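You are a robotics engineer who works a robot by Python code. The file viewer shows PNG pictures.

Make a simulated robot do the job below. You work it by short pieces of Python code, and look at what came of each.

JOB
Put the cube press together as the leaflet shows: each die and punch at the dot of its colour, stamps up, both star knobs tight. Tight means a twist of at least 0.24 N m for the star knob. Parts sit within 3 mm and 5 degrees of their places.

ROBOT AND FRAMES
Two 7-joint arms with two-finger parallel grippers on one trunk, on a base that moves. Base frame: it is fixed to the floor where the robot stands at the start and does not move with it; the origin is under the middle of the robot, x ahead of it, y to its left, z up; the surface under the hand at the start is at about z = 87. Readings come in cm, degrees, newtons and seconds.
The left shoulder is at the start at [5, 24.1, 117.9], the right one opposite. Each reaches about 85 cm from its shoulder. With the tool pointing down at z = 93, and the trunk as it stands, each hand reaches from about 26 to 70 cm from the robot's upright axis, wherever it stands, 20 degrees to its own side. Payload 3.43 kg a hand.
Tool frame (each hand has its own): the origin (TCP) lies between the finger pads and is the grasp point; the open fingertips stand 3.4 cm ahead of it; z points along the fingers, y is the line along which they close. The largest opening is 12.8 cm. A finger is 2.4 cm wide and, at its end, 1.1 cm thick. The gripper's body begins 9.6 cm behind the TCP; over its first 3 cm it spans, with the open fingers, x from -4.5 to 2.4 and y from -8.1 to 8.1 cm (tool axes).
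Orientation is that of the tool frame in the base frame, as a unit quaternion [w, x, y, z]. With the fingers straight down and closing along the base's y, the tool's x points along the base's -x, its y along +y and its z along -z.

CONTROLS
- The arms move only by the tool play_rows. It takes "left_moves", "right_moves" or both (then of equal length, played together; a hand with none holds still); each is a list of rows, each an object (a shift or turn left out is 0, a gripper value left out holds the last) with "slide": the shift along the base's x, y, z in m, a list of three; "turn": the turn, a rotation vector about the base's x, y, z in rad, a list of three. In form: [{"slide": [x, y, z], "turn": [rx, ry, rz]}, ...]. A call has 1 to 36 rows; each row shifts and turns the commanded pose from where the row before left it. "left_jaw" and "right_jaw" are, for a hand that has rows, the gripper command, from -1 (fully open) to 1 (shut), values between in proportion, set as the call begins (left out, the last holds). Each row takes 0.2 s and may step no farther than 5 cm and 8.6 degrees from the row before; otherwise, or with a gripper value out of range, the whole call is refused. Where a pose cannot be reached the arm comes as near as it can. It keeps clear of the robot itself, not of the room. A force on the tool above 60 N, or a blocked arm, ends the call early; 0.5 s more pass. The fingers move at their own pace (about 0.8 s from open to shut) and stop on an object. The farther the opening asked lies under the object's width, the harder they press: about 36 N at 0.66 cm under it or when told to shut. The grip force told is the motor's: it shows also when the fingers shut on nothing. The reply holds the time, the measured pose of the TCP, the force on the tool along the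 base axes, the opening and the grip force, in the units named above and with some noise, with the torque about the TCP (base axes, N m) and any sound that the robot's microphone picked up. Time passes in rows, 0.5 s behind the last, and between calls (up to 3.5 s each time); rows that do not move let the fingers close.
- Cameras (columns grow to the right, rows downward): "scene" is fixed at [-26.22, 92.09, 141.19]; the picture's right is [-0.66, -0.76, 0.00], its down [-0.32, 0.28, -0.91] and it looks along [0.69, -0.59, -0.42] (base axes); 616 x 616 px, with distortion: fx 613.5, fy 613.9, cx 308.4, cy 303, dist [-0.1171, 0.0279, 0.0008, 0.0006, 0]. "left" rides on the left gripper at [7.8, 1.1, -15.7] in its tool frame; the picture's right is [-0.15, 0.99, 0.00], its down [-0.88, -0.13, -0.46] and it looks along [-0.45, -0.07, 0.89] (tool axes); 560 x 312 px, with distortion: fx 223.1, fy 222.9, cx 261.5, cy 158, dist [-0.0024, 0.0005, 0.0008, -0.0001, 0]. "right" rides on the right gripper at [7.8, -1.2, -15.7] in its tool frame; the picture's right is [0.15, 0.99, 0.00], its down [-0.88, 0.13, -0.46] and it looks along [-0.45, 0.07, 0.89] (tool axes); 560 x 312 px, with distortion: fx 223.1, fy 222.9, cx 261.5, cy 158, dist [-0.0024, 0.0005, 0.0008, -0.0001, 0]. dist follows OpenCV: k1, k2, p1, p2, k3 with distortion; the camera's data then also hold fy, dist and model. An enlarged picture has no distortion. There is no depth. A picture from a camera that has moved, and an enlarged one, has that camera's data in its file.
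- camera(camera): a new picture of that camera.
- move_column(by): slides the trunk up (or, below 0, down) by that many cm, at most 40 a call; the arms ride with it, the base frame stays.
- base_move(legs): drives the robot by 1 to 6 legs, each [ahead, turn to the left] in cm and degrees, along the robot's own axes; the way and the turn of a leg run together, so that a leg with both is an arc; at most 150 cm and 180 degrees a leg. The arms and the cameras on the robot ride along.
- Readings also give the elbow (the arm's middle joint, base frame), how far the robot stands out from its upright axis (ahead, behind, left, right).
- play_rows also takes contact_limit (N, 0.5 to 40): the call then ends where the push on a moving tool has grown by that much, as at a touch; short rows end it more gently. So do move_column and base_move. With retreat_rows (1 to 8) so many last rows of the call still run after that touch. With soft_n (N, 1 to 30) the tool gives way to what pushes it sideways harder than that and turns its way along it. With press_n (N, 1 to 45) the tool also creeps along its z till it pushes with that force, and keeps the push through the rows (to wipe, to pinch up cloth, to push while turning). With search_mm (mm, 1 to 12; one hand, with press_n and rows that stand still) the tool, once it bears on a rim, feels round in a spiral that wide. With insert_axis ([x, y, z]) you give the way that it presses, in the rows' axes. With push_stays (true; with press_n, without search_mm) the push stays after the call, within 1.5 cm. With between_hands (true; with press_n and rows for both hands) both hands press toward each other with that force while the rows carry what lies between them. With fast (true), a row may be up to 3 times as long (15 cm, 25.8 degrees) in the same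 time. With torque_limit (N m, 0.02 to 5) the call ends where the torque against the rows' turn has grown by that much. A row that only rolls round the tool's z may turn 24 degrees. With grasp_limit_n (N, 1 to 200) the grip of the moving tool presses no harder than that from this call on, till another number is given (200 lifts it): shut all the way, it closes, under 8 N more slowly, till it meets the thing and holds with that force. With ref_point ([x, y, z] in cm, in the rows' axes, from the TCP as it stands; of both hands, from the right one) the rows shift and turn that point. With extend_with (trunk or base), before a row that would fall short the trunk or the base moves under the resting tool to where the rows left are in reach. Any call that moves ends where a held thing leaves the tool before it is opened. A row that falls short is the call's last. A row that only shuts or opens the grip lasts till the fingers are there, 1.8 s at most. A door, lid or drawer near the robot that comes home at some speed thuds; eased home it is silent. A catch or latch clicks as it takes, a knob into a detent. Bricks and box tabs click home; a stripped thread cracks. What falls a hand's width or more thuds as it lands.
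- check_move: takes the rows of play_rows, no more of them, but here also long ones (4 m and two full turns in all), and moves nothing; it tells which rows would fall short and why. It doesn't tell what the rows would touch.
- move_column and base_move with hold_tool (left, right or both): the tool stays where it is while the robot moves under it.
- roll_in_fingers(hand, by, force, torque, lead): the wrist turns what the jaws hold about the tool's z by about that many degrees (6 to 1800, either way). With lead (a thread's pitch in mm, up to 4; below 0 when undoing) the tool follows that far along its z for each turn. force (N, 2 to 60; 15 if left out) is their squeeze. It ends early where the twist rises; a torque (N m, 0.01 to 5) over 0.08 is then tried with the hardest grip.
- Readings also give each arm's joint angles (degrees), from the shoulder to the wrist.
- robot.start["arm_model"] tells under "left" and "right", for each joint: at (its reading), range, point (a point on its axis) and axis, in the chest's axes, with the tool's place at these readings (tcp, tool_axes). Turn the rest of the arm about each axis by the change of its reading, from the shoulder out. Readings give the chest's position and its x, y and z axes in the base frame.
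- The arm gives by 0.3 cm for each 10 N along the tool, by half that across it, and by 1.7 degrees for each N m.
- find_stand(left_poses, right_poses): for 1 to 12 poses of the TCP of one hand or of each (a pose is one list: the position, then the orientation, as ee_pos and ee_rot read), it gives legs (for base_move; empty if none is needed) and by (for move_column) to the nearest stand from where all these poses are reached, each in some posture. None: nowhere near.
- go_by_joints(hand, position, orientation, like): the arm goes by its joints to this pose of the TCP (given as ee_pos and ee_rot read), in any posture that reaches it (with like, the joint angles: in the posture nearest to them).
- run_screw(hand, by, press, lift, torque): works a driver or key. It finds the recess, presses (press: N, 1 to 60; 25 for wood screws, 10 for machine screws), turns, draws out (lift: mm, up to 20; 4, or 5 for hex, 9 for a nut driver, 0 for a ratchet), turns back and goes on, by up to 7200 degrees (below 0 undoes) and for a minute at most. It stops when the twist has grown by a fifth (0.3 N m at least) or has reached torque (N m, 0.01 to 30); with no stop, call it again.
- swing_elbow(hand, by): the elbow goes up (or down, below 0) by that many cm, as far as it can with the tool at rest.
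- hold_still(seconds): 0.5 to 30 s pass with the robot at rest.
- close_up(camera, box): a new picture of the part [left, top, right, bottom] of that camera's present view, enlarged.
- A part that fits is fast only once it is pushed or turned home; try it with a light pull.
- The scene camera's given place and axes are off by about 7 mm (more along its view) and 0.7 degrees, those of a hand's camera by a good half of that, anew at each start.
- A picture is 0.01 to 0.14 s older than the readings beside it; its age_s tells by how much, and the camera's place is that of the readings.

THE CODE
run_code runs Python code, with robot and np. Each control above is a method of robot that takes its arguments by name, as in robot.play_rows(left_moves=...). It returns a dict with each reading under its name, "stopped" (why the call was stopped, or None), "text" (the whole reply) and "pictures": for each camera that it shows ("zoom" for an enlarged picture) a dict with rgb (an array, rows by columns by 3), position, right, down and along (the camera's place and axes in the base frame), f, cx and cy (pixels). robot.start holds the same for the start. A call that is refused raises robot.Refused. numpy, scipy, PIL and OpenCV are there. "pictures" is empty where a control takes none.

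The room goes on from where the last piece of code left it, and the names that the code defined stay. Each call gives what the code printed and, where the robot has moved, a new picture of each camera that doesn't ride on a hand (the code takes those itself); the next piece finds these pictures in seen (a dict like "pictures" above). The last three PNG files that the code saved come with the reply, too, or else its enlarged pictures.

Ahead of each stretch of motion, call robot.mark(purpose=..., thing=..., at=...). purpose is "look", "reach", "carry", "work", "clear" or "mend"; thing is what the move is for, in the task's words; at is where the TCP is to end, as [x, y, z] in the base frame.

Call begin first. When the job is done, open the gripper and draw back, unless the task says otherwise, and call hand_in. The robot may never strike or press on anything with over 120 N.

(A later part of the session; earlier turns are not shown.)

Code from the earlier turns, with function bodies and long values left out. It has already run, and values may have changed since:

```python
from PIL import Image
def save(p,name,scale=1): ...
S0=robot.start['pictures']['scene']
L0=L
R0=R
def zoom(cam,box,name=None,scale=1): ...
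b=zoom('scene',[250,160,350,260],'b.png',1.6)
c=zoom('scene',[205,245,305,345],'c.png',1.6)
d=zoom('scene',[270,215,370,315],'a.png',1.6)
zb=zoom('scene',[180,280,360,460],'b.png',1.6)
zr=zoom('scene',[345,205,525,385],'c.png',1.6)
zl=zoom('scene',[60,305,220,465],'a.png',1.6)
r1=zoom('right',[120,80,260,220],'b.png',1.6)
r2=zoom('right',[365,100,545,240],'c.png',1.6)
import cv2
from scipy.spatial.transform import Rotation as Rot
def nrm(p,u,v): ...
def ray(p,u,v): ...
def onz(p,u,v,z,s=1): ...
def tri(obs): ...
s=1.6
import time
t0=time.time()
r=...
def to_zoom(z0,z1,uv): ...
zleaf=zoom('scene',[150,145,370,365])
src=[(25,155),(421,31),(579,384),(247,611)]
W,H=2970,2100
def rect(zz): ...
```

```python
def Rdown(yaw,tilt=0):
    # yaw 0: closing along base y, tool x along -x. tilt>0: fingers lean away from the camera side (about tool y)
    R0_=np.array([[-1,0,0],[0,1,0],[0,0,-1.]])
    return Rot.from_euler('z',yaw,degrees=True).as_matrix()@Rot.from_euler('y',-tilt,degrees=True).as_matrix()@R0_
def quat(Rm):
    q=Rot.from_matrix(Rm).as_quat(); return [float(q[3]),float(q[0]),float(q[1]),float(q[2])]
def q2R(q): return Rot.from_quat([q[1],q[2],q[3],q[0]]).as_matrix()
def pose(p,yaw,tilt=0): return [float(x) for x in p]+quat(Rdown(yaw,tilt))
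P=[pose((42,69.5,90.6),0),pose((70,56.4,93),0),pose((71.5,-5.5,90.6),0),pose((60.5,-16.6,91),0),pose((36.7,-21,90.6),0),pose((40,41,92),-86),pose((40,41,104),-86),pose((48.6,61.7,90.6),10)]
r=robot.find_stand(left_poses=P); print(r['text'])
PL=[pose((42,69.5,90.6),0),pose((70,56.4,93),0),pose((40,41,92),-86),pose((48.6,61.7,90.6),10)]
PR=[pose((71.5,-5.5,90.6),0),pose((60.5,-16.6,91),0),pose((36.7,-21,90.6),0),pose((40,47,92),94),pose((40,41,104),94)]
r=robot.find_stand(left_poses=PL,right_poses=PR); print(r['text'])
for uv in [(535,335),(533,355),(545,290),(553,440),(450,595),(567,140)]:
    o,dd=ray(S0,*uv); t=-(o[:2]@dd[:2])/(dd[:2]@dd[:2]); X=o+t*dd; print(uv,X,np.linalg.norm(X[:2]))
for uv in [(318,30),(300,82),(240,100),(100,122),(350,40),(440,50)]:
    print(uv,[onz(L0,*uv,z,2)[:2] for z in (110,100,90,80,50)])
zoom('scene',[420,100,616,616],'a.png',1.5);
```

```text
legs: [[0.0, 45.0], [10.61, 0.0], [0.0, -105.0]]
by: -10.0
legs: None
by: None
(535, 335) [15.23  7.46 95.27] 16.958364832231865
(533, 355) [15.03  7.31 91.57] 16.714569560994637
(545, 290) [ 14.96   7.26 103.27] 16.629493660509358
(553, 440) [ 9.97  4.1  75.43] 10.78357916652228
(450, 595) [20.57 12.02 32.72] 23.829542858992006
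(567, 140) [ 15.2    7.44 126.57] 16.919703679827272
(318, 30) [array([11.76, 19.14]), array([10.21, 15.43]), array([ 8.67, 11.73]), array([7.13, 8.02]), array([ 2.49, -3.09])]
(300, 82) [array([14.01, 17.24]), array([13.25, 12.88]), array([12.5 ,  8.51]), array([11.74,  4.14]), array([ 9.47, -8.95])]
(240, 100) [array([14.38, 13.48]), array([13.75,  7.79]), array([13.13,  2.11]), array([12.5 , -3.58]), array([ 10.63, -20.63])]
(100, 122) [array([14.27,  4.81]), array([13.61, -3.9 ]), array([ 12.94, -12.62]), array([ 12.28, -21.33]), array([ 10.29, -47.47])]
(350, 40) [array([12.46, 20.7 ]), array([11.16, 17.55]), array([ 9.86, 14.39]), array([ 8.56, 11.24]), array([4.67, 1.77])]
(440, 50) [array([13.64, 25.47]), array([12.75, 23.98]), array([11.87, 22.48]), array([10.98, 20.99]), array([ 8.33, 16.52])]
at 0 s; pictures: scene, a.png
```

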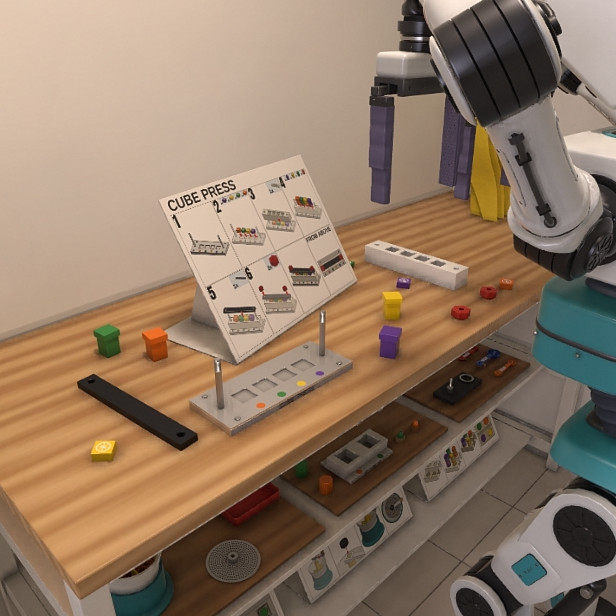

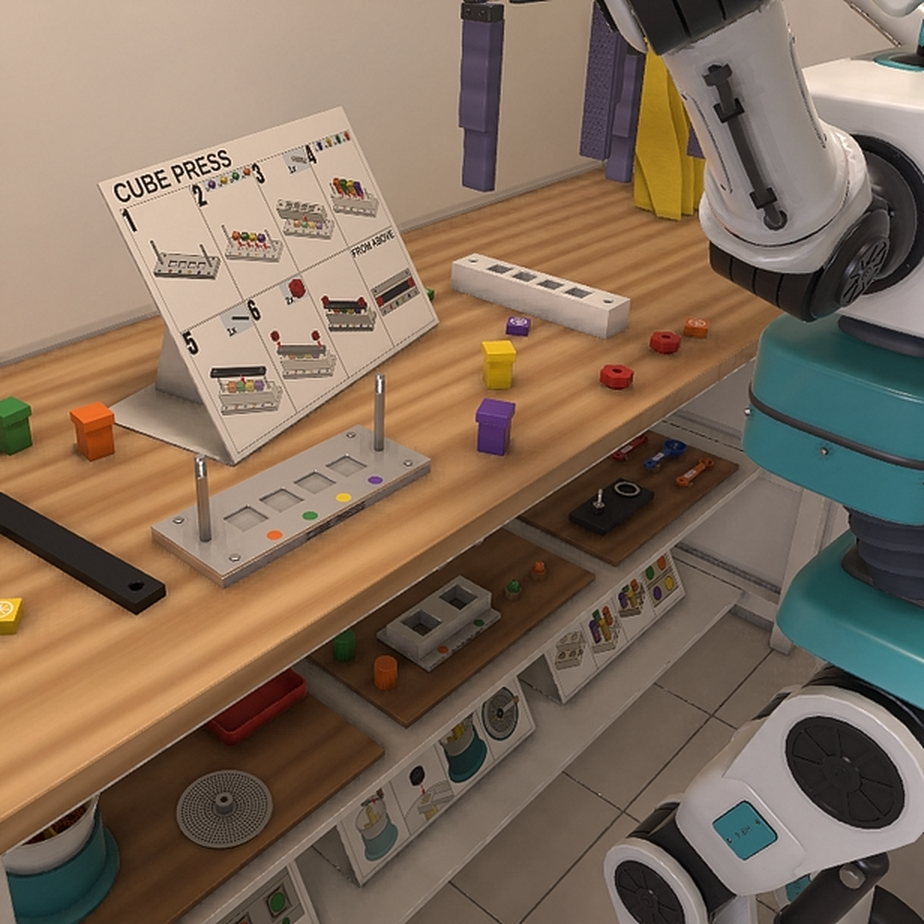

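```python
def proj(p,X):
    X=np.atleast_2d(X)-np.array(p['position'])
    x=X@np.array(p['right']);y=X@np.array(p['down']);z=X@np.array(p['along'])
    x=x/z;y=y/z
    if 'dist' in p and p['dist'] is not None:
        k1,k2,p1,p2,k3=p['dist'];r2=x*x+y*y;k=1+k1*r2+k2*r2**2+k3*r2**3
        x,y=x*k+2*p1*x*y+p2*(r2+2*x*x),y*k+p1*(r2+2*y*y)+2*p2*x*y
    return np.stack([x*p['f']+p['cx'],y*p.get('fy',p['f'])+p['cy']],1)
def z6(cam,u,v,k=6):
    W,H=(616,616) if cam=='scene' else (560,312)
    w,h=W/k,H/k
    l=min(max(u-w/2,0),W-w);t=min(max(v-h/2,0),H-h)
    return zoom(cam,[int(round(l)),int(round(t)),int(round(l+w)),int(round(t+h))])
def sheet(ims,name,cols=2,scale=1):
    ims=[np.asarray(i['rgb']) if isinstance(i,dict) else i for i in ims]
    h=max(i.shape[0] for i in ims);w=max(i.shape[1] for i in ims);rows=(len(ims)+cols-1)//cols
    S=np.zeros((rows*h,cols*w,3),np.uint8)
    for k,i in enumerate(ims): S[(k//cols)*h:(k//cols)*h+i.shape[0],(k%cols)*w:(k%cols)*w+i.shape[1]]=i
    if scale!=1: S=cv2.resize(S,None,fx=scale,fy=scale,interpolation=cv2.INTER_CUBIC)
    Image.fromarray(S).save(name)
ZS=[z6('scene',235,390),z6('scene',315,355),z6('scene',400,295),z6('scene',475,290),z6('scene',130,350),z6('scene',140,435)]
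ZL=[z6('left',300,145),z6('left',400,130),z6('left',110,158),z6('left',205,155),z6('left',345,140),z6('left',355,200)]
ZR=[z6('right',415,152),z6('right',495,165),z6('right',165,112),z6('right',260,135),z6('right',200,185),z6('right',335,135)]
sheet(ZS,'a.png',3);sheet(ZL,'b.png',2,1.4);sheet(ZR,'c.png',2,1.4)
```

```text
at 0 s; pictures: a.png, b.png, c.png
```

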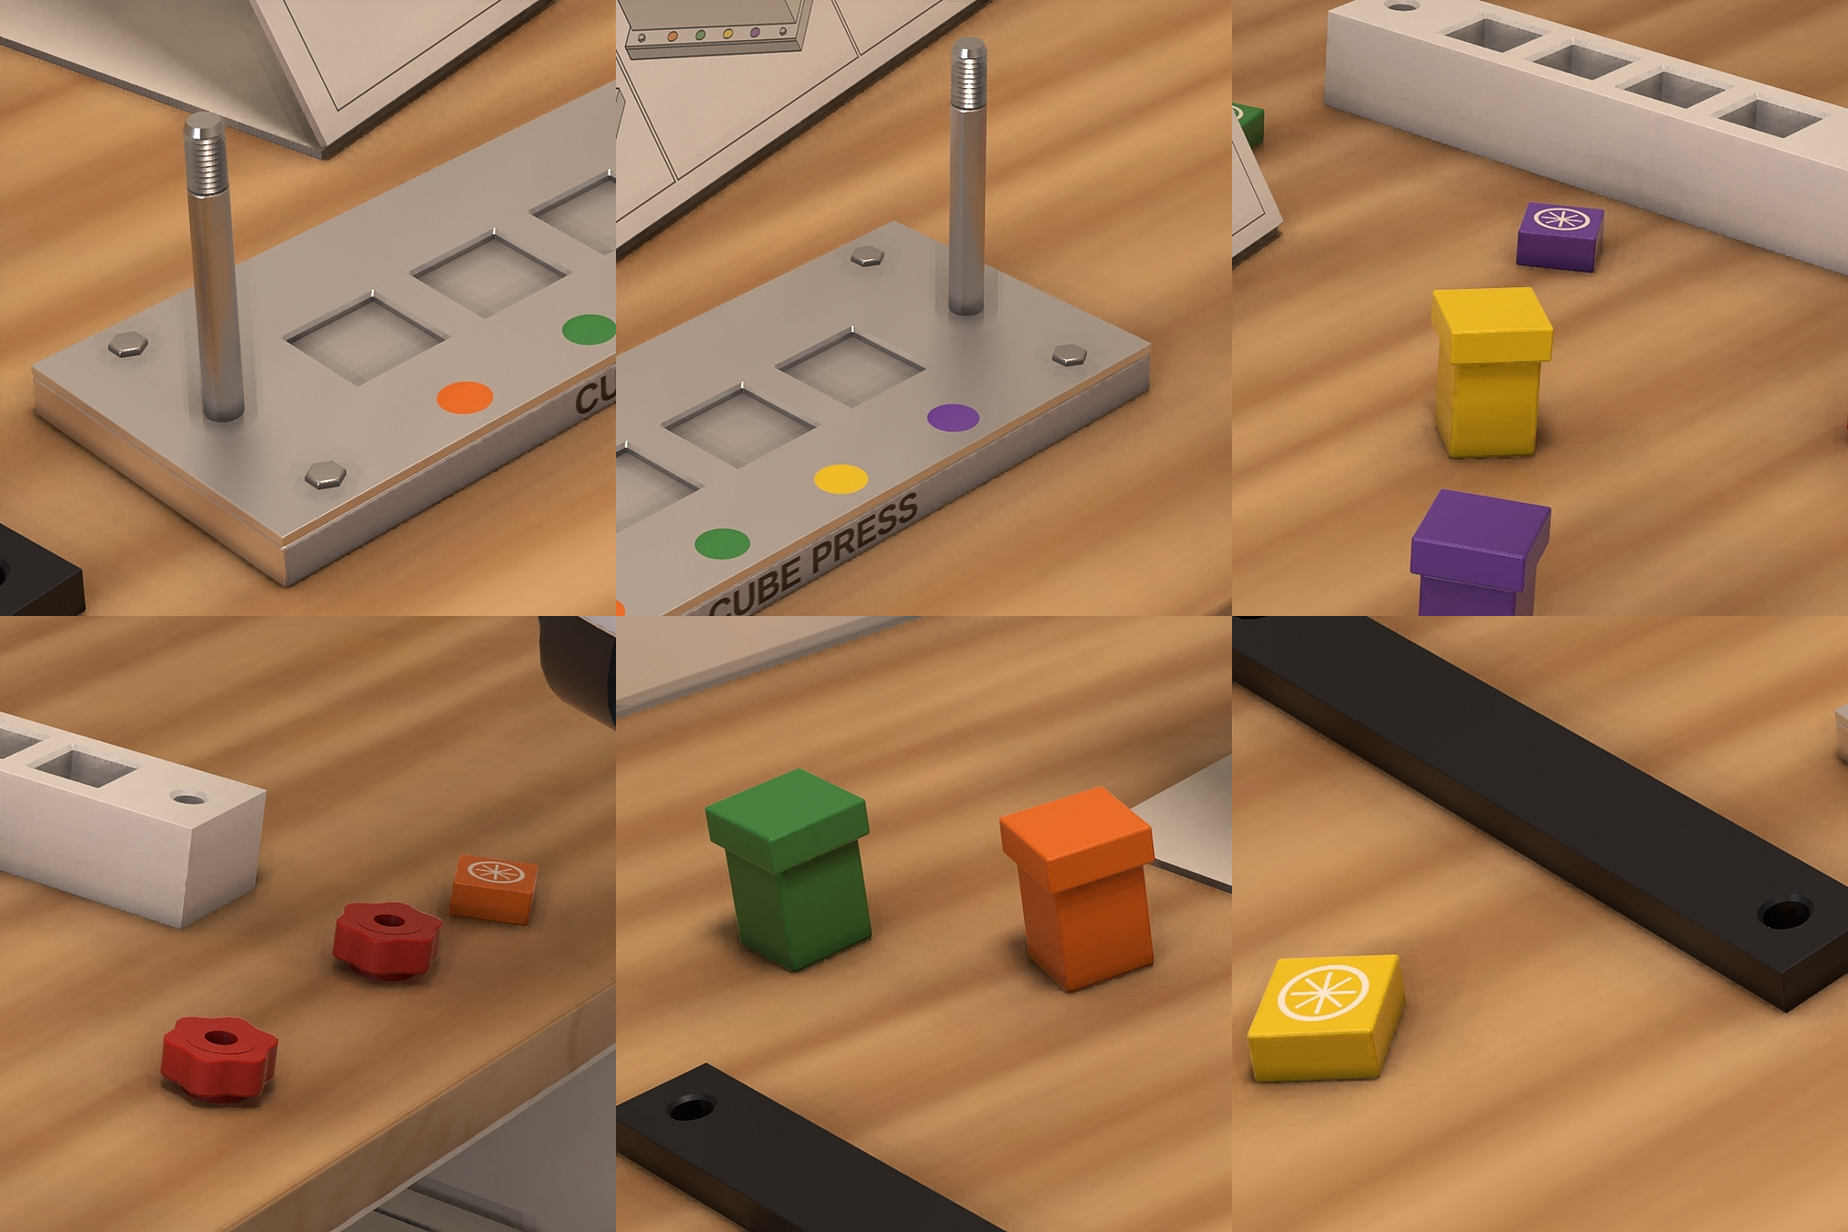

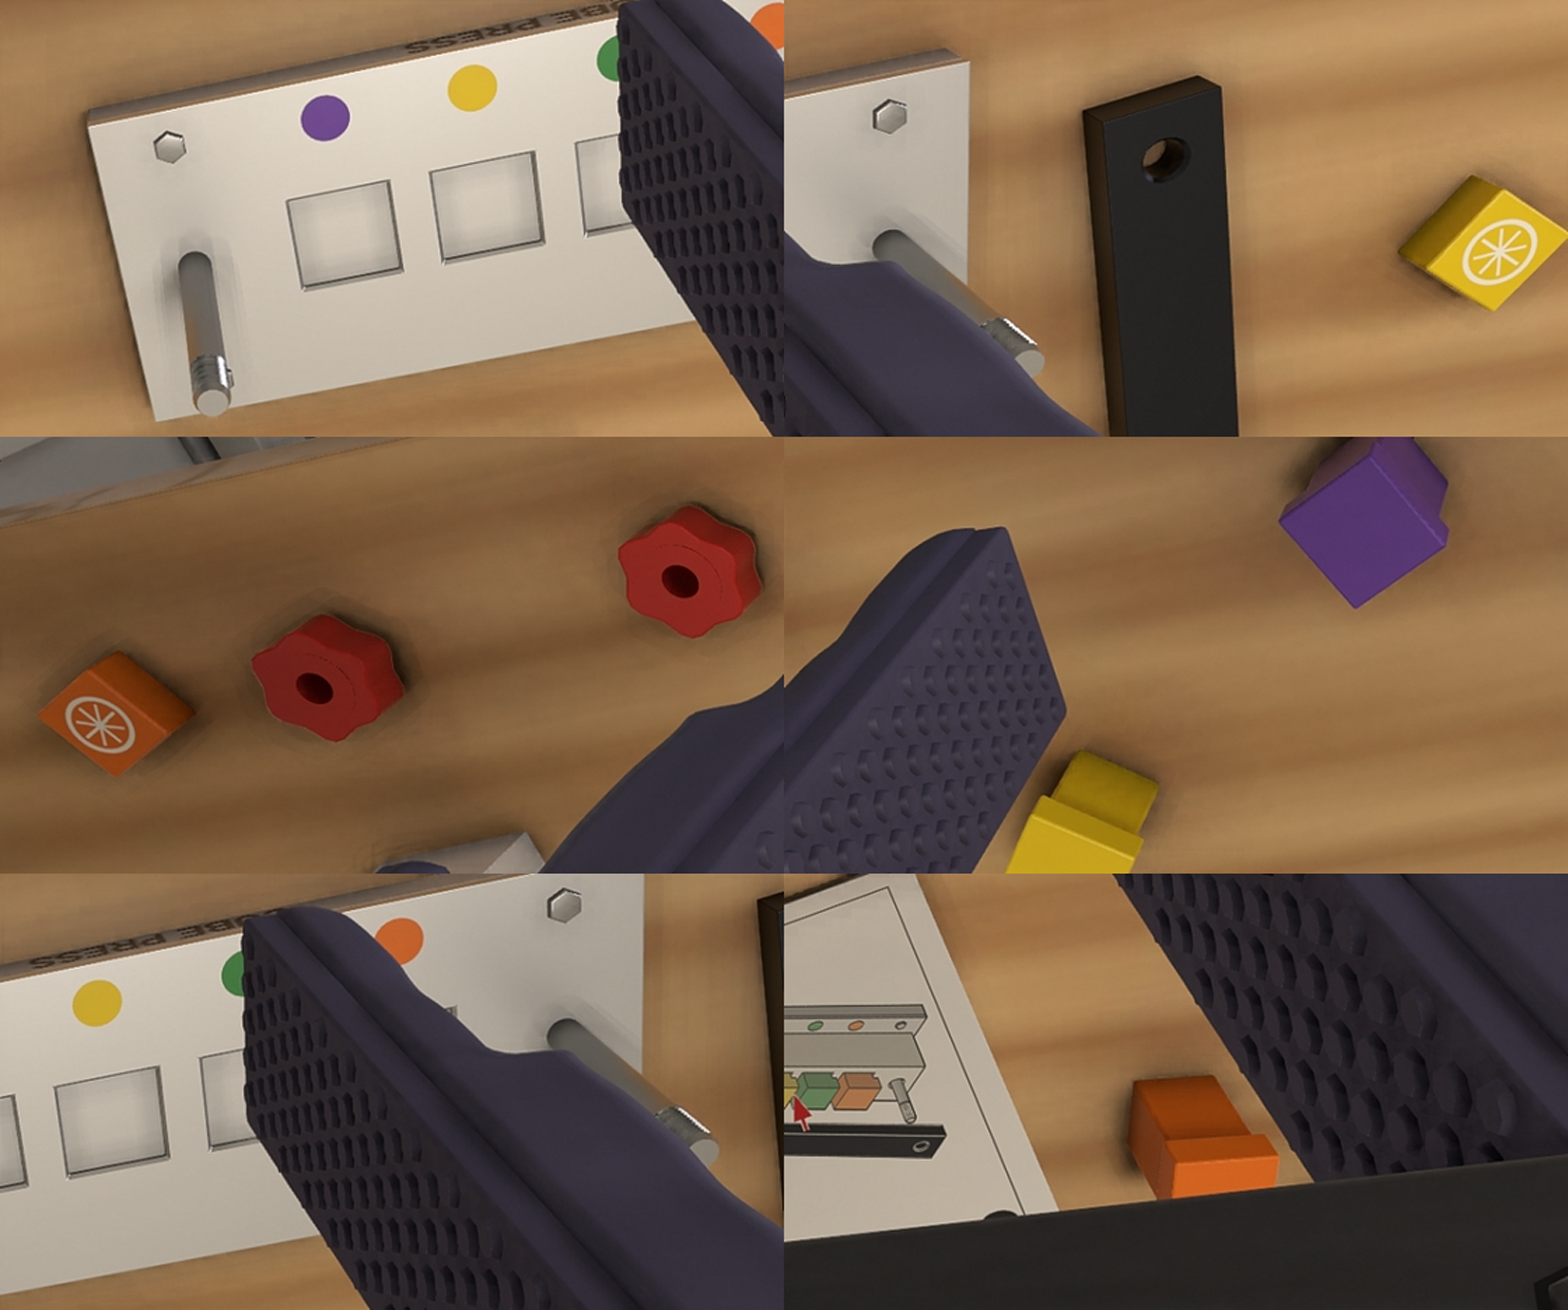

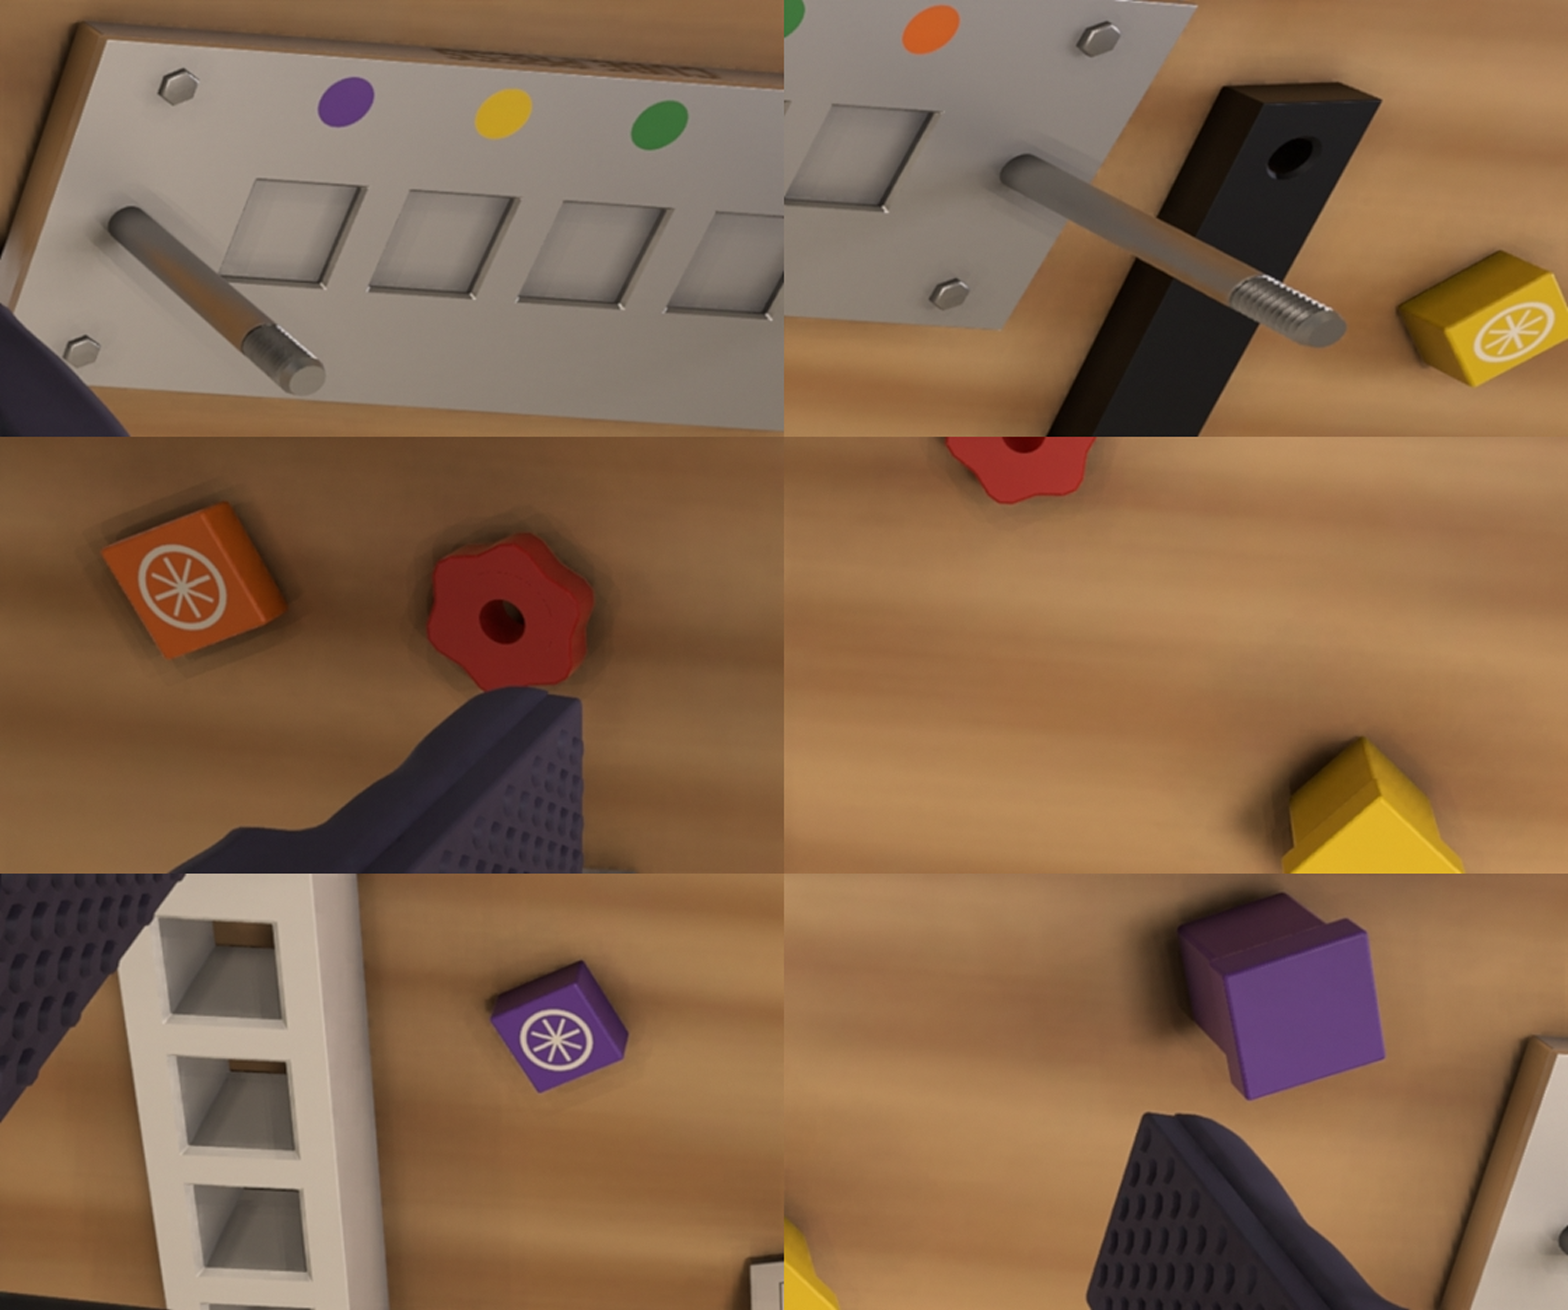

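```python
from scipy.optimize import least_squares
PAR={};PRI={}
def par(n,v,s=None):
    if n not in PAR: PAR[n]=float(v)
    if s is not None: PRI[n]=(float(v),float(s))
for cam,sp,sr in (('scene',.7,.7),('left',.35,.4),('right',.35,.4)):
    for k in 'xyz': par(f'{cam}_t{k}',0,sp); par(f'{cam}_r{k}',0,sr)
def frame(fid,sp=.08,sr=.1):
    for k in 'xyz': par(f'{fid}_t{k}',0,sp); par(f'{fid}_r{k}',0,sr)
def campose(p,cam,fid=None,P=None):
    P=P or PAR
    Rc=np.stack([p['right'],p['down'],p['along']],1).astype(float)
    U,_,Vt=np.linalg.svd(Rc);Rc=U@Vt
    t=np.array(p['position'],float)
    if fid is not None and f'{fid}_tx' in P:
        t=t+np.array([P[f'{fid}_t{k}'] for k in 'xyz'])
        Rc=Rot.from_rotvec(np.radians([P[f'{fid}_r{k}'] for k in 'xyz'])).as_matrix()@Rc
    t=t+Rc@np.array([P[f'{cam}_t{k}'] for k in 'xyz'])
    Rc=Rc@Rot.from_rotvec(np.radians([P[f'{cam}_r{k}'] for k in 'xyz'])).as_matrix()
    return Rc,t
def corr(p,cam=None,fid=None):
    cam=cam or p['cam']; fid=fid or p.get('fid')
    Rc,t=campose(p,cam,fid);q=dict(p);q.update(position=t,right=Rc[:,0],down=Rc[:,1],along=Rc[:,2]);return q
def loc(P,o,x,y,z):
    a=np.radians(P[o+'_a']);c_,s_=np.cos(a),np.sin(a)
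    return np.array([P[o+'_x']+c_*x-s_*y,P[o+'_y']+s_*x+c_*y,P['zt']+z])
def obj(o,x,y,a): par(o+'_x',x);par(o+'_y',y);par(o+'_a',a)
par('zt',87,1)
obj('pl',39.5,41,3.7)
for n,v in dict(pl_h=1.3,pl_l=13.2,pl_w=5,dot_x=-3.8,pitch=4.25,bolt_x=3.9,bolt_y=10.9,bolt_h=.25,post_y=10.9,post_h=9.5,pock=1.5,die_s=1.3,die_h=1.2,pun_s=1.55,pun_h=4.5,knob_h=1.7,bar_h=1.0,bar_w=1.5,bar_l=12.6,blk_h=3.4,blk_w=2.5,blk_l=12.6,pun_b=1.3).items(): par(n,v,3)
COL=['pur','yel','gre','ora']
PT={}
for i,c_ in enumerate(COL):
    PT['dot_'+c_]=lambda P,i=i: loc(P,'pl',P['dot_x'],(i-1.5)*P['pitch'],P['pl_h'])
    PT['pk_'+c_]=lambda P,i=i: loc(P,'pl',0,(i-1.5)*P['pitch'],P['pl_h'])
SG={'++':(1,1),'+-':(1,-1),'-+':(-1,1),'--':(-1,-1)}
for k,(sx,sy) in SG.items():
    PT['pl'+k]=lambda P,sx=sx,sy=sy: loc(P,'pl',sx*P['pl_w'],sy*P['pl_l'],P['pl_h'])
    PT['plb'+k]=lambda P,sx=sx,sy=sy: loc(P,'pl',sx*P['pl_w'],sy*P['pl_l'],0)
    PT['B'+k]=lambda P,sx=sx,sy=sy: loc(P,'pl',sx*P['bolt_x'],sy*P['bolt_y'],P['pl_h']+P['bolt_h'])
    for i,c_ in enumerate(COL):
        PT['pk_'+c_+k]=lambda P,sx=sx,sy=sy,i=i: loc(P,'pl',sx*P['pock'],(i-1.5)*P['pitch']+sy*P['pock'],P['pl_h'])
        PT['d'+c_+k]=lambda P,sx=sx,sy=sy,c_=c_: loc(P,'d'+c_,sx*P['die_s'],sy*P['die_s'],P['die_h'])
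        PT['p'+c_+k]=lambda P,sx=sx,sy=sy,c_=c_: loc(P,'p'+c_,sx*P['pun_s'],sy*P['pun_s'],P['pun_h'])
        PT['pb'+c_+k]=lambda P,sx=sx,sy=sy,c_=c_: loc(P,'p'+c_,sx*P['pun_b'],sy*P['pun_b'],0)
    for o in ('bar','blk'):
        PT[o+k]=lambda P,sx=sx,sy=sy,o=o: loc(P,o,sx*P[o+'_l'],sy*P[o+'_w'],P[o+'_h'])
        PT[o+'b'+k]=lambda P,sx=sx,sy=sy,o=o: loc(P,o,sx*P[o+'_l'],sy*P[o+'_w'],0)
for k,sg in (('+',1),('-',-1)):
    PT['post'+k]=lambda P,sg=sg: loc(P,'pl',0,sg*P['post_y'],P['post_h'])
    for o in ('bar','blk'): PT[o+'h'+k]=lambda P,sg=sg,o=o: loc(P,o,sg*P['post_y'],0,P[o+'_h'])
for c_ in COL: PT['d'+c_]=lambda P,c_=c_: loc(P,'d'+c_,0,0,P['die_h'])
for o in ('kA','kB'): PT[o]=lambda P,o=o: loc(P,o,0,0,P['knob_h'])
obj('dpur',52,-5,30);obj('dora',36,-21,30);obj('dyel',41.5,69.5,-35);obj('ppur',34.5,19,20);obj('pyel',44,8,-40);obj('pgre',70,56,0);obj('pora',63,50,0)
obj('bar',48.6,61.7,10);obj('blk',60,-16,4);obj('kA',34.7,-1.7,0);obj('kB',36.4,-13.7,0)
OBS=[]
def tag(zs,cam,fid):
    for z in zs: z['cam']=cam;z['fid']=fid
frame('L0');frame('R0')
tag(ZS+[S0,zb,zr,zl,d,zleaf],'scene',None);tag(ZL+[L0],'left','L0');tag(ZR+[R0,r1,r2],'right','R0')
def sheetpx(zs,cols,scale,u,v):
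    h,w=zs[0]['rgb'].shape[:2]
    u=(u+.5)/scale-.5;v=(v+.5)/scale-.5
    i=int(v//h)*cols+int(u//w);return zs[i],u%w,v%h
def addobs(p,u,v,name,sig=1.):
    if name.endswith('?'):   # nearest corner of that square
        cs=[name[:-1]+k for k in SG]; e=[np.linalg.norm(proj(corr(p),PT[c_](PAR))[0]-[u,v]) for c_ in cs]; name=cs[int(np.argmin(e))]
    OBS.append(dict(p={k:v_ for k,v_ in p.items() if k!='rgb'},n=nrm(p,u,v),name=name,w=p['f']/sig))
def addsheet(zs,cols,scale,dd,sig=1.):
    for name,uv in (dd.items() if isinstance(dd,dict) else dd): addobs(*sheetpx(zs,cols,scale,*uv),name,sig)
EXTRA=[]
def resid(P):
    out=[];cache={}
    for o in OBS:
        p=o['p'];key=(p['cam'],p['fid'])
        if key not in cache: cache[key]=campose(p,p['cam'],p['fid'],P)
        Rc,t=cache[key];X=Rc.T@(PT[o['name']](P)-t)
        out.append((X[:2]/X[2]-o['n'])*o['w'])
    for f in EXTRA: out.append(np.atleast_1d(f(P)))
    out.append(np.array([(P[n]-m)/s_ for n,(m,s_) in PRI.items()]))
    return np.concatenate(out)
def solve(names=None,show=3):
    names=names or list(PAR)
    def f(x):
        P=dict(PAR);P.update(zip(names,x));return resid(P)
    x0=np.array([PAR[n] for n in names])
    r=least_squares(lambda x:np.concatenate([f(x),(x-x0)*1e-3]),x0,loss='soft_l1',f_scale=2.,max_nfev=30)
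    PAR.update(zip(names,map(float,r.x)))
    e=resid(PAR)[:2*len(OBS)].reshape(-1,2);print('rms',np.sqrt((e**2).mean()))
    for o,ee in zip(OBS,e):
        if np.linalg.norm(ee)>show: print('  ',o['p']['cam'],o['p']['fid'],o['name'],ee)
    global SD
    SD=dict(zip(names,np.sqrt(np.diag(np.linalg.inv(r.jac.T@r.jac)))))
def showp(*pre):
    for q in pre: print(', '.join(f'{n}={v:.2f}({SD.get(n,0):.2f})' for n,v in PAR.items() if n.startswith(q)))
addsheet(ZS,3,1,[('pl++',(33,368)),('pl-+',(284,539)),('plb-+',(287,587)),('B++',(128,342)),('B-+',(325,472)),('dot_ora',(464,397)),('dot_gre',(589,329)),('post+',(204,119)),
 ('pk_ora++',(285,341)),('pk_ora+-',(373,289)),('pk_ora--',(450,339)),('pk_ora-+',(362,386)),('pl+-',(895,221)),('pl--',(1151,344)),('B+-',(867,254)),('B--',(1069,353)),('dot_pur',(953,418)),('dot_yel',(841,479)),('dot_gre',(722,544)),('post-',(968,43)),
 ('pk_pur++',(774,367)),('pk_pur+-',(853,325)),('pk_pur--',(929,368)),('pk_pur-+',(852,408)),('dpur',(1561,219)),('dora',(495,871)),('kB',(389,921)),('kA',(221,1038)),('dyel',(1323,992)),('barh-',(1786,911)),('barh+',(691,1108)),
 ('blkh+',(1402,6)),('blkh-',(188,797)),('blk++',(1328,12)),('blkb++',(1325,105)),('blk-+',(191,829)),('blk--',(266,791)),('blkb-+',(182,928)),('bar+-',(706,1063)),('bar-+',(1781,972)),('barb-+',(1787,1012))])
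addsheet(ZL,2,1.4,[('dot_pur',(325,118)),('dot_yel',(472,88)),('B--',(170,148)),('pl--',(89,126)),('pl+-',(157,421)),('post-',(212,402)),('B-+',(890,118)),('pl-+',(969,62)),('barh-',(1166,159)),('dyel',(1500,252)),('dora',(100,725)),('kB',(314,688)),('kA',(680,581)),('dot_ora',(399,941))])
addsheet(ZR,2,1.4,[('dot_pur',(346,102)),('dot_yel',(503,113)),('dot_gre',(660,125)),('B--',(179,88)),('B+-',(83,351)),('pl--',(106,40)),('post-',(305,378)),('dot_ora',(930,29)),('B-+',(1101,39)),('B++',(951,294)),('pl-+',(1197,6)),('pl++',(1003,329)),('post+',(1326,328)),('barh-',(1293,157)),('dyel',(1516,332)),('dora',(183,587)),('kB',(502,621)),('dpur',(556,1040))])
solve();showp('scene','left','right','zt','pl','dot','pitch','bolt','post','pock','d','k','bar','blk')
```

```text
rms 0.80092633705467
   scene None pk_ora++ [-2.2  -2.92]
scene_tx=0.33(0.45), scene_rx=-0.31(0.07), scene_ty=0.45(0.34), scene_ry=0.52(0.22), scene_tz=0.55(0.61), scene_rz=0.21(0.11)
left_tx=0.33(0.27), left_rx=0.07(0.23), left_ty=-0.18(0.28), left_ry=-0.31(0.16), left_tz=-0.05(0.24), left_rz=0.00(0.22)
right_tx=-0.25(0.32), right_rx=0.07(0.16), right_ty=0.18(0.28), right_ry=0.46(0.16), right_tz=-0.14(0.25), right_rz=0.03(0.22)
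zt=86.89(0.43)
pl_x=39.15(0.34), pl_y=40.88(0.32), pl_a=3.98(0.24), pl_h=1.45(0.03), pl_l=13.03(0.10), pl_w=4.98(0.04)
dot_x=-3.78(0.03)
pitch=4.21(0.03)
bolt_x=3.90(0.03), bolt_y=10.84(0.08), bolt_h=0.17(0.02)
post_y=10.85(0.08), post_h=9.72(0.08)
pock=1.50(0.02)
dot_x=-3.78(0.03), die_s=1.30(3.00), die_h=1.40(0.04), dpur_x=52.08(0.42), dpur_y=-5.41(0.39), dpur_a=30.00(1000.00), dora_x=36.76(0.38), dora_y=-22.17(0.46), dora_a=30.00(1000.00), dyel_x=41.23(0.39), dyel_y=69.08(0.45), dyel_a=-35.00(1000.00)
knob_h=1.76(0.06), kA_x=34.56(0.33), kA_y=-2.11(0.35), kA_a=-0.00(1000.00), kB_x=36.36(0.36), kB_y=-14.59(0.42), kB_a=-0.00(1000.00)
bar_h=1.16(0.03), bar_w=1.60(0.03), bar_l=12.53(0.10), bar_x=47.76(0.40), bar_y=61.32(0.42), bar_a=10.39(0.27)
blk_h=3.94(0.05), blk_w=2.55(0.04), blk_l=12.56(0.10), blk_x=55.86(0.45), blk_y=-13.43(0.44), blk_a=4.53(0.31)
at 0 s; pictures: none, as the robot has not moved
```

```python
def w_at(p,u,v,z):
    o,dd=ray(corr(p),u,v);return o+dd*(z-o[2])/dd[2]
def initsq(o,zs,cols,scale,uvs,h):
    W=np.array([w_at(*sheetpx(zs,cols,scale,*uv),PAR['zt']+h) for uv in uvs]);cen=W.mean(0)
    ang=np.angle(np.mean([np.exp(4j*np.arctan2(*(W[(i+1)%4]-W[i])[1::-1])) for i in range(4)]))/4
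    PAR[o+'_x'],PAR[o+'_y'],PAR[o+'_a']=cen[0],cen[1],np.degrees(ang)
    addsheet(zs,cols,scale,[(o+'?',uv) for uv in uvs],1.5)
initsq('dpur',ZS,3,1,[(1528,203),(1604,210),(1595,238),(1518,231)],1.4)
initsq('dora',ZS,3,1,[(461,855),(537,861),(529,892),(452,885)],1.4)
initsq('dyel',ZS,3,1,[(1278,958),(1398,954),(1373,1030),(1248,1034)],1.4)
initsq('pyel',ZS,3,1,[(1433,290),(1533,287),(1553,331),(1451,335)],4.8)
initsq('ppur',ZS,3,1,[(1442,489),(1551,507),(1523,557),(1411,538)],4.8)
initsq('pgre',ZS,3,1,[(706,808),(799,768),(865,799),(771,840)],4.8)
initsq('pora',ZS,3,1,[(1000,817),(1102,786),(1151,822),(1050,861)],4.8)
addsheet(ZL,2,1.4,[('ppur?',uv) for uv in [(1280,521),(1371,457),(1446,545),(1356,608)]],1.5)
addsheet(ZR,2,1.4,[('ppur?',uv) for uv in [(1226,977),(1367,932),(1385,1057),(1249,1099)]],1.5)
addsheet(ZS,3,1,[('pbyel?',(1450,458)),('pbyel?',(1536,455)),('pbgre?',(795,972)),('pbgre?',(871,938)),('pbora?',(1069,993)),('pbora?',(1154,964))],2)
solve();showp('zt','die','pun','dp','do','dy','pp','py','pg','por')
zt=PAR['zt']
print('green die corners',[w_at(*sheetpx(ZS,3,1,*uv),zt+1.4) for uv in [(1264,108),(1236,102),(1248,124)]],'bottom',w_at(*sheetpx(ZS,3,1,1263,136),zt))
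print('leaflet bottom',w_at(zleaf,247,613,zt),w_at(zleaf,579,390,zt),'foot',w_at(zl,650/1.6,160/1.6,zt))
A_=w_at(zleaf,247,613,zt);B_=w_at(zleaf,579,390,zt);e=(B_-A_)/np.linalg.norm(B_-A_)
for base,uv in ((A_,(25,155)),(B_,(421,31))):
    o,dd=ray(corr(zleaf),*uv);t=((base-o)@e)/(dd@e);print('top',o+t*dd)
print('yellow thing',w_at(S0,485,221,zt),w_at(S0,471,212,zt))
zg=z6('scene',352,265);save(zg,'a.png',1.5)
```

```text
rms 0.78929078810118
   scene None pk_ora++ [-2.17 -2.95]
   scene None dora++ [ 0.3  -3.11]
zt=86.90(0.43)
die_s=1.38(0.02), die_h=1.38(0.03)
pun_s=1.62(0.01), pun_h=4.64(0.04), pun_b=1.35(0.03)
dpur_x=52.05(0.42), dpur_y=-5.41(0.39), dpur_a=33.54(1.09)
dot_x=-3.78(0.03), dora_x=36.75(0.37), dora_y=-22.17(0.46), dora_a=26.68(1.17)
dyel_x=41.20(0.39), dyel_y=69.06(0.45), dyel_a=-37.40(0.68)
ppur_x=34.18(0.31), ppur_y=19.35(0.28), ppur_a=27.29(0.47)
pyel_x=43.75(0.36), pyel_y=8.02(0.32), pyel_a=-37.69(0.83)
pgre_x=66.94(0.51), pgre_y=56.14(0.43), pgre_a=10.22(0.68)
pora_x=60.25(0.46), pora_y=50.28(0.39), pora_a=-2.66(0.74)
green die corners [array([67.03, -5.23, 88.3 ]), array([68.21, -4.87, 88.3 ]), array([66.24, -3.55, 88.3 ])] bottom [67.42 -5.63 86.9 ]
leaflet bottom [48.95 41.31 86.9 ] [59.66  1.3  86.9 ] foot [68.12 44.55 86.9 ]
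top [ 63.72  45.27 113.31]
top [ 74.24   5.21 113.62]
yellow thing [ 67.34 -60.03  86.9 ] [ 75.36 -64.5   86.9 ]
at 0 s; pictures: a.png
```

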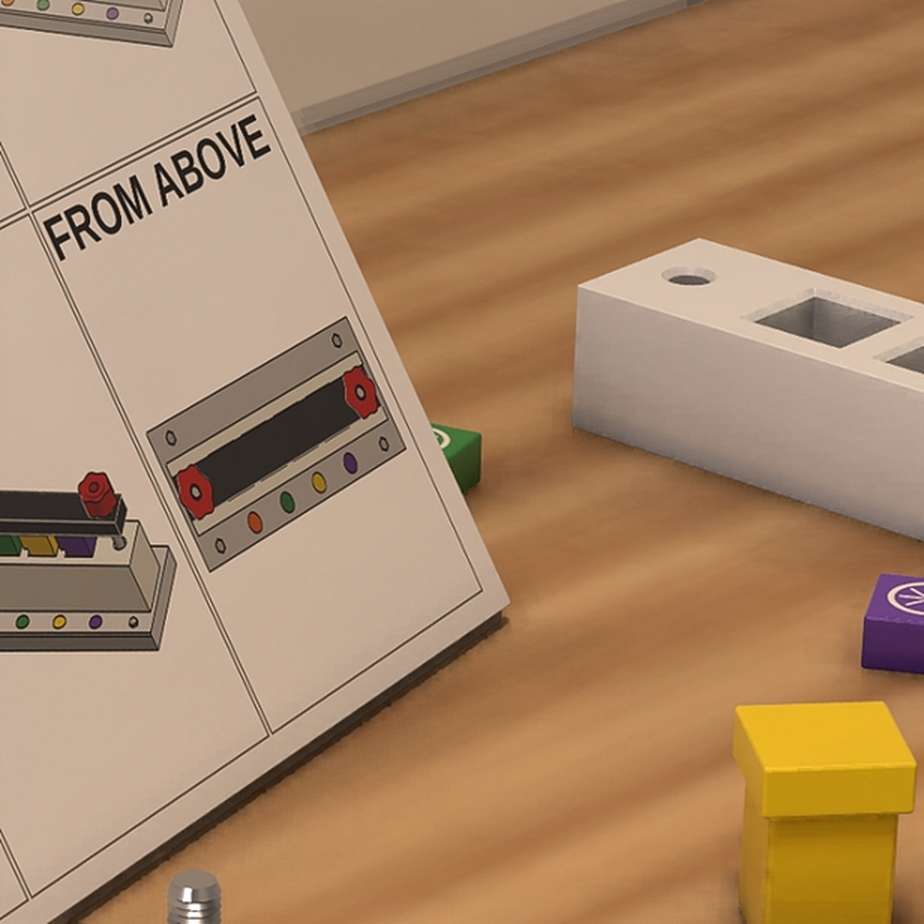

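```python
obj('dgre',67.8,-3.45,22)
AM=robot.start['arm_model']
def fk(hand,q,full=False):
    m=AM[hand];T=np.eye(4);pts=[];axs=[]
    for i in range(7):
        a=np.array(m['axis'][i]);a=a/np.linalg.norm(a);p=np.array(m['point'][i])
        pts.append(T[:3,:3]@p+T[:3,3]);axs.append(T[:3,:3]@a)
        Rm=Rot.from_rotvec(a*np.radians(q[i]-m['at'][i])).as_matrix();M=np.eye(4);M[:3,:3]=Rm;M[:3,3]=p-Rm@p;T=T@M
    p=T[:3,:3]@np.array(m['tcp'])+T[:3,3];Rm=T[:3,:3]@np.array(m['tool_axes']).T
    return (p,Rm,np.array(pts),np.array(axs)) if full else (p,Rm)
def ik(hand,p,Rm,q0,stand=(0,0,0,117.81),n=60):
    Rb=Rot.from_euler('z',stand[2],degrees=True).as_matrix();p=Rb.T@(np.array(p)-[stand[0],stand[1],stand[3]]);Rm=Rb.T@Rm
    q=np.array(q0,float);rg=np.array(AM[hand]['range']);mid=rg.mean(1);hw=(rg[:,1]-rg[:,0])/2
    for it in range(n):
        pp,RR,pts,axs=fk(hand,q,True)
        e=np.r_[p-pp,20*Rot.from_matrix(Rm@RR.T).as_rotvec()]
        J=np.r_[np.cross(axs,pp-pts).T,20*axs.T]
        Jp=J.T@np.linalg.inv(J@J.T+1.0*np.eye(6))
        g=-((q-mid)/hw)**5*0.15 if it<n-15 else np.zeros(7)
        dq=Jp@e+(np.eye(7)-np.linalg.pinv(J)@J)@g
        q=np.clip(q+np.degrees(np.clip(dq,-.2,.2)),rg[:,0],rg[:,1])
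    return q,np.linalg.norm(e),Rb@pts[3]+[stand[0],stand[1],stand[3]]
st=(8.9,-1.2,-15,117.81)
q=AM['left']['at']
seq=[('start',(39.3,20.4,122.7),-15,0),('dyel',(41.2,69.1,90.5),-37.4,0),('plate',(39.3,38.8,91.8),-86,0),('dpur',(52,-5.4,90.5),-56.5,0),('dora',(36.7,-22.2,90.5),-63.3,0),('plate',(39.3,38.8,91.8),-86,0),('pgre',(66.9,56.1,93),-79.8,0),('pora',(60.2,50.3,93),-92.7,15),('plate hi',(39.3,41,104),-86,0),('mid',(45,20,104),0,0),('blk',(55.9,-13.4,92),94.5,0),('dgre',(67.8,-3.4,90.5),112,10),('plate',(39.3,43,91.8),94,0),('plate hi',(39.3,43,104),94,0),('plate hi',(39.3,43,104),184,0)]
for n,p,y,t in seq:
    q,e,el=ik('left',p,Rdown(y,t),q,st);print(n,y,np.round(q),round(e,2),el)
for uv in [(535,335),(533,355),(545,290),(553,440),(450,595)]:
    o,dd=ray(corr(S0),*uv); t=-(o[:2]@dd[:2])/(dd[:2]@dd[:2]); X=o+t*dd; print(uv,X,np.linalg.norm(X[:2]))
print('edge',w_at(R0,0,58,zt),w_at(R0,559,104,zt),w_at(L0,511,44,zt))
```

```text
start -15 [   8.  125.   39.  119.  -34.  106. -132.] 0.0 [ 25.26  45.08 136.45]
dyel -37.4 [ -66.   67.   77.   64.  -98.   94. -172.] 27.77 [ 18.53  51.48 113.17]
plate -86 [ -66.   55.   74.  134.  -96.   98. -172.] 24.16 [ 12.54  50.09 110.63]
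dpur -56.5 [ -66.  147.   61.  104.  -77.   65. -146.] 9.84 [ 48.13  29.21 127.9 ]
dora -63.3 [ -66.  147.   74.  111.  -82.   66. -117.] 29.33 [ 48.01  29.09 128.3 ]
plate -86 [ -66.   55.   74.  134.  -96.   98. -172.] 24.16 [ 12.54  50.09 110.63]
pgre -79.8 [ -66.  128.   74.    4.  -46.  105. -172.] 48.23 [ 39.55  43.49 125.98]
pora -92.7 [ -66.  127.   83.    4.  -22.  115. -172.] 51.43 [ 40.62  43.28 123.57]
plate hi -86 [ -47.   65.   84.  121.  -77.  115. -172.] 24.43 [ 19.58  50.82 109.83]
mid 0 [ -14.  112.   30.  135.  -65.   85. -112.] 0.0 [ 31.9   46.98 129.52]
blk 94.5 [-66. 147.  66.  90. -73.  68.   1.] 19.45 [ 48.09  29.16 128.04]
dgre 112 [-66. 147.  57.  66. -65.  77.  -9.] 20.02 [ 48.16  29.27 127.75]
plate 94 [ -20.  101.   11.  130. -110.   91.  -36.] 19.67 [ 29.88  50.24 117.32]
plate hi 94 [ -20.  101.   11.  134. -104.   91.  -36.] 21.81 [ 29.88  50.24 117.32]
plate hi 184 [-20. 101.  11. 133. -83.  91.  54.] 22.17 [ 29.88  50.24 117.32]
(535, 335) [14.21  6.76 94.2 ] 15.733121547440904
(533, 355) [13.99  6.62 90.5 ] 15.479315743685639
(545, 290) [ 13.95   6.59 102.22] 15.4263948465905
(553, 440) [ 8.83  3.51 74.38] 9.50386820951147
(450, 595) [19.53 11.09 31.14] 22.45468990864707
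edge [ 32.16 -47.79  86.9 ] [24.42 63.08 86.9 ] [23.48 80.67 86.9 ]
at 0 s; pictures: none, as the robot has not moved
```

```python
def ik(hand,p,Rm,q0,stand=(0,0,0,117.81),wm=.05):
    Rb=Rot.from_euler('z',stand[2],degrees=True).as_matrix();p=Rb.T@(np.array(p)-[stand[0],stand[1],stand[3]]);Rm=Rb.T@Rm
    rg=np.array(AM[hand]['range']);mid=rg.mean(1);hw=(rg[:,1]-rg[:,0])/2
    def f(q):
        pp,RR=fk(hand,q);return np.r_[p-pp,20*Rot.from_matrix(Rm@RR.T).as_rotvec(),wm*((q-mid)/hw)**3]
    r=least_squares(f,np.clip(q0,rg[:,0]+1,rg[:,1]-1),bounds=(rg[:,0],rg[:,1]),max_nfev=60)
    pts=fk(hand,r.x,True)[2]
    return r.x,np.linalg.norm(r.fun[:6]),Rb@pts[3]+[stand[0],stand[1],stand[3]]
for n,p,ys,t in [('dyel',(41.2,69.1,90.5),(-37.4,52.6),0),('plate',(39.3,41,91.8),(-86,4,94),0),('plate hi',(39.3,41,104),(-86,4,94,184),0),('dpur',(52,-5.4,90.5),(-56.5,33.5,123.5),0),('dora',(36.7,-22.2,90.5),(-63.3,26.7,116.7),0),('pgre',(66.9,56.1,93),(-79.8,10.2,100.2),0),('pora',(60.2,50.3,93),(-92.7,),15),('pora',(60.2,50.3,93),(87.3,),-15),('blk',(55.9,-13.4,92),(4.5,),0),('dgre',(67.8,-3.4,90.5),(112,),10)]:
    for y in ys:
        q0=np.array([30,60,-30,90,-50,80,-100+y]); q,e,el=ik('left',p,Rdown(y,t),q0,st);print(n,y,np.round(q),round(e,2),el)
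```

```text
dyel -37.4 [ -43.  125.  -73.   68. -145.  -56. -123.] 0.0 [ 37.93  43.38 129.33]
dyel 52.6 [  65.  114.  -90.   68.  -71.   73. -161.] 0.0 [ 18.28  51.48 122.35]
plate -86 [ -14.  147.  -63.  131. -164.  -14. -154.] 2.97 [ 31.37  36.77 141.89]
plate 4 [  57.  127.  -78.  133.  -86.   66. -154.] 0.0 [ 13.09  49.54 127.37]
plate 94 [ 53. 127. -76. 133. -85.  64. -64.] 0.0 [ 13.54  49.24 128.52]
plate hi -86 [  25.   98.   -6.  144.  -74.  115. -172.] 15.13 [ 28.07  50.46 122.25]
plate hi 4 [  69.  129.  -58.  130.  -70.   93. -156.] 0.0 [ 10.57  49.49 125.13]
plate hi 94 [ 63. 131. -56. 130. -68.  89. -68.] 0.0 [ 10.24  48.7  127.4 ]
plate hi 184 [ 63. 131. -56. 130. -68.  89.  22.] 0.0 [ 10.23  48.69 127.43]
dpur -56.5 [  92.   25.  -99.  102.  -90.   81. -145.] 0.0 [ 50.83  24.3  118.54]
dpur 33.5 [  93.   25. -100.  102.  -89.   81.  -55.] 0.0 [ 50.83  24.26 118.87]
dpur 123.5 [  93.   25. -100.  102.  -89.   81.   35.] 0.0 [ 50.83  24.25 118.94]
dora -63.3 [  93.  -11.  -99.   89.  -87.   81. -129.] 0.0 [ 47.05   5.6  118.95]
dora 26.7 [ 93. -11. -99.  89. -87.  80. -39.] 0.0 [ 47.03   5.59 119.1 ]
dora 116.7 [ 93. -11. -99.  89. -87.  80.  51.] 0.0 [ 47.03   5.59 119.11]
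pgre -79.8 [ -66.  137.  -36.   40. -160.  -70. -123.] 0.0 [ 45.6   36.7  125.23]
pgre 10.2 [  96.   78. -102.   56.  -90.   83. -172.] 2.67 [ 35.74  47.56 118.32]
pgre 100.2 [  70.   69.  -54.   40. -107.   95.  -98.] 0.0 [ 38.98  45.16 114.58]
pora -92.7 [ -49.  137.  -40.   64. -160.  -68. -144.] 0.0 [ 42.38  37.81 130.98]
pora 87.3 [  44.   86.  -44.   63.  -78.   92. -102.] 0.0 [ 31.18  49.74 116.42]
blk 4.5 [  95.    9. -101.   79.  -83.   81.  -92.] 0.0 [ 50.55  15.83 120.15]
dgre 112 [  92.   10. -104.   50.  -82.   91.  -13.] 0.0 [ 50.65  15.93 118.21]
at 0 s; pictures: none, as the robot has not moved
```

```python
robot.mark(purpose='reach',thing='yellow die',at=[41.2,69.1,90.5])
r=robot.base_move(legs=[[9,-15]]);print(r['text']);last=r
L1=robot.camera(camera='left')['pictures']['left'];R1=robot.camera(camera='right')['pictures']['right']
frame('L1');frame('R1');tag([L1],'left','L1');tag([R1],'right','R1')
save(L1,'L.png',2);save(R1,'R.png',2)
CT={'left':np.array([7.8,1.1,-15.7]),'right':np.array([7.8,-1.2,-15.7])}
for h,p in (('left',L1),('right',R1)):
    Rm=q2R(r[h+'_ee_rot']);print(h,Rm.T@(p['position']-np.array(r[h+'_ee_pos'])),np.round(Rm.T@np.stack([p['right'],p['down'],p['along']],1),4).tolist())
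```

```text
time_s: 1.9
left_ee_pos: [39.2, 20.48, 122.95]
left_ee_rot: [0.0, 0.126, 0.992, 0.0]
left_force: [0.6, -0.1, 0.4]
left_wrist_torque: [-0.01, -0.03, 0.01]
left_gripper_width: 12.81
left_grasp_force: 0.1
left_joint angles: [13.1, 129.0, 31.9, 118.7, -32.5, 102.9, -137.0]
left_elbow: [22.8, 44.08, 138.29]
right_ee_pos: [38.7, -7.67, 116.99]
right_ee_rot: [0.0, 0.127, 0.992, 0.001]
right_force: [-0.2, 0.5, -0.1]
right_wrist_torque: [0.01, -0.01, -0.01]
right_gripper_width: 12.8
right_grasp_force: 0.0
right_joint angles: [118.8, 10.5, -76.1, 99.4, -58.2, 102.3, -84.0]
right_elbow: [32.76, -36.15, 133.04]
trunk travel left (down, up): [-35.0, 5.1]
robot x, y, heading: [8.83, -0.99, -14.7]
stands out: [38.1, 28.0, 55.0, 33.2]
chest position: [8.96, -1.13, 117.89]
chest axes: [[0.9678, -0.2516, -0.0001], [0.2516, 0.9678, -0.0001], [0.0001, 0.0, 1.0]]
left [  7.74   1.09 -15.5 ] [[-0.1484, -0.8804, -0.4502], [0.9889, -0.1316, -0.0688], [0.0014, -0.4554, 0.8903]]
right [  7.82  -1.01 -15.57] [[0.1448, -0.8806, -0.4512], [0.9894, 0.1292, 0.0654], [0.0008, -0.4561, 0.8899]]
at 2 s; pictures: scene, L.png, R.png
```

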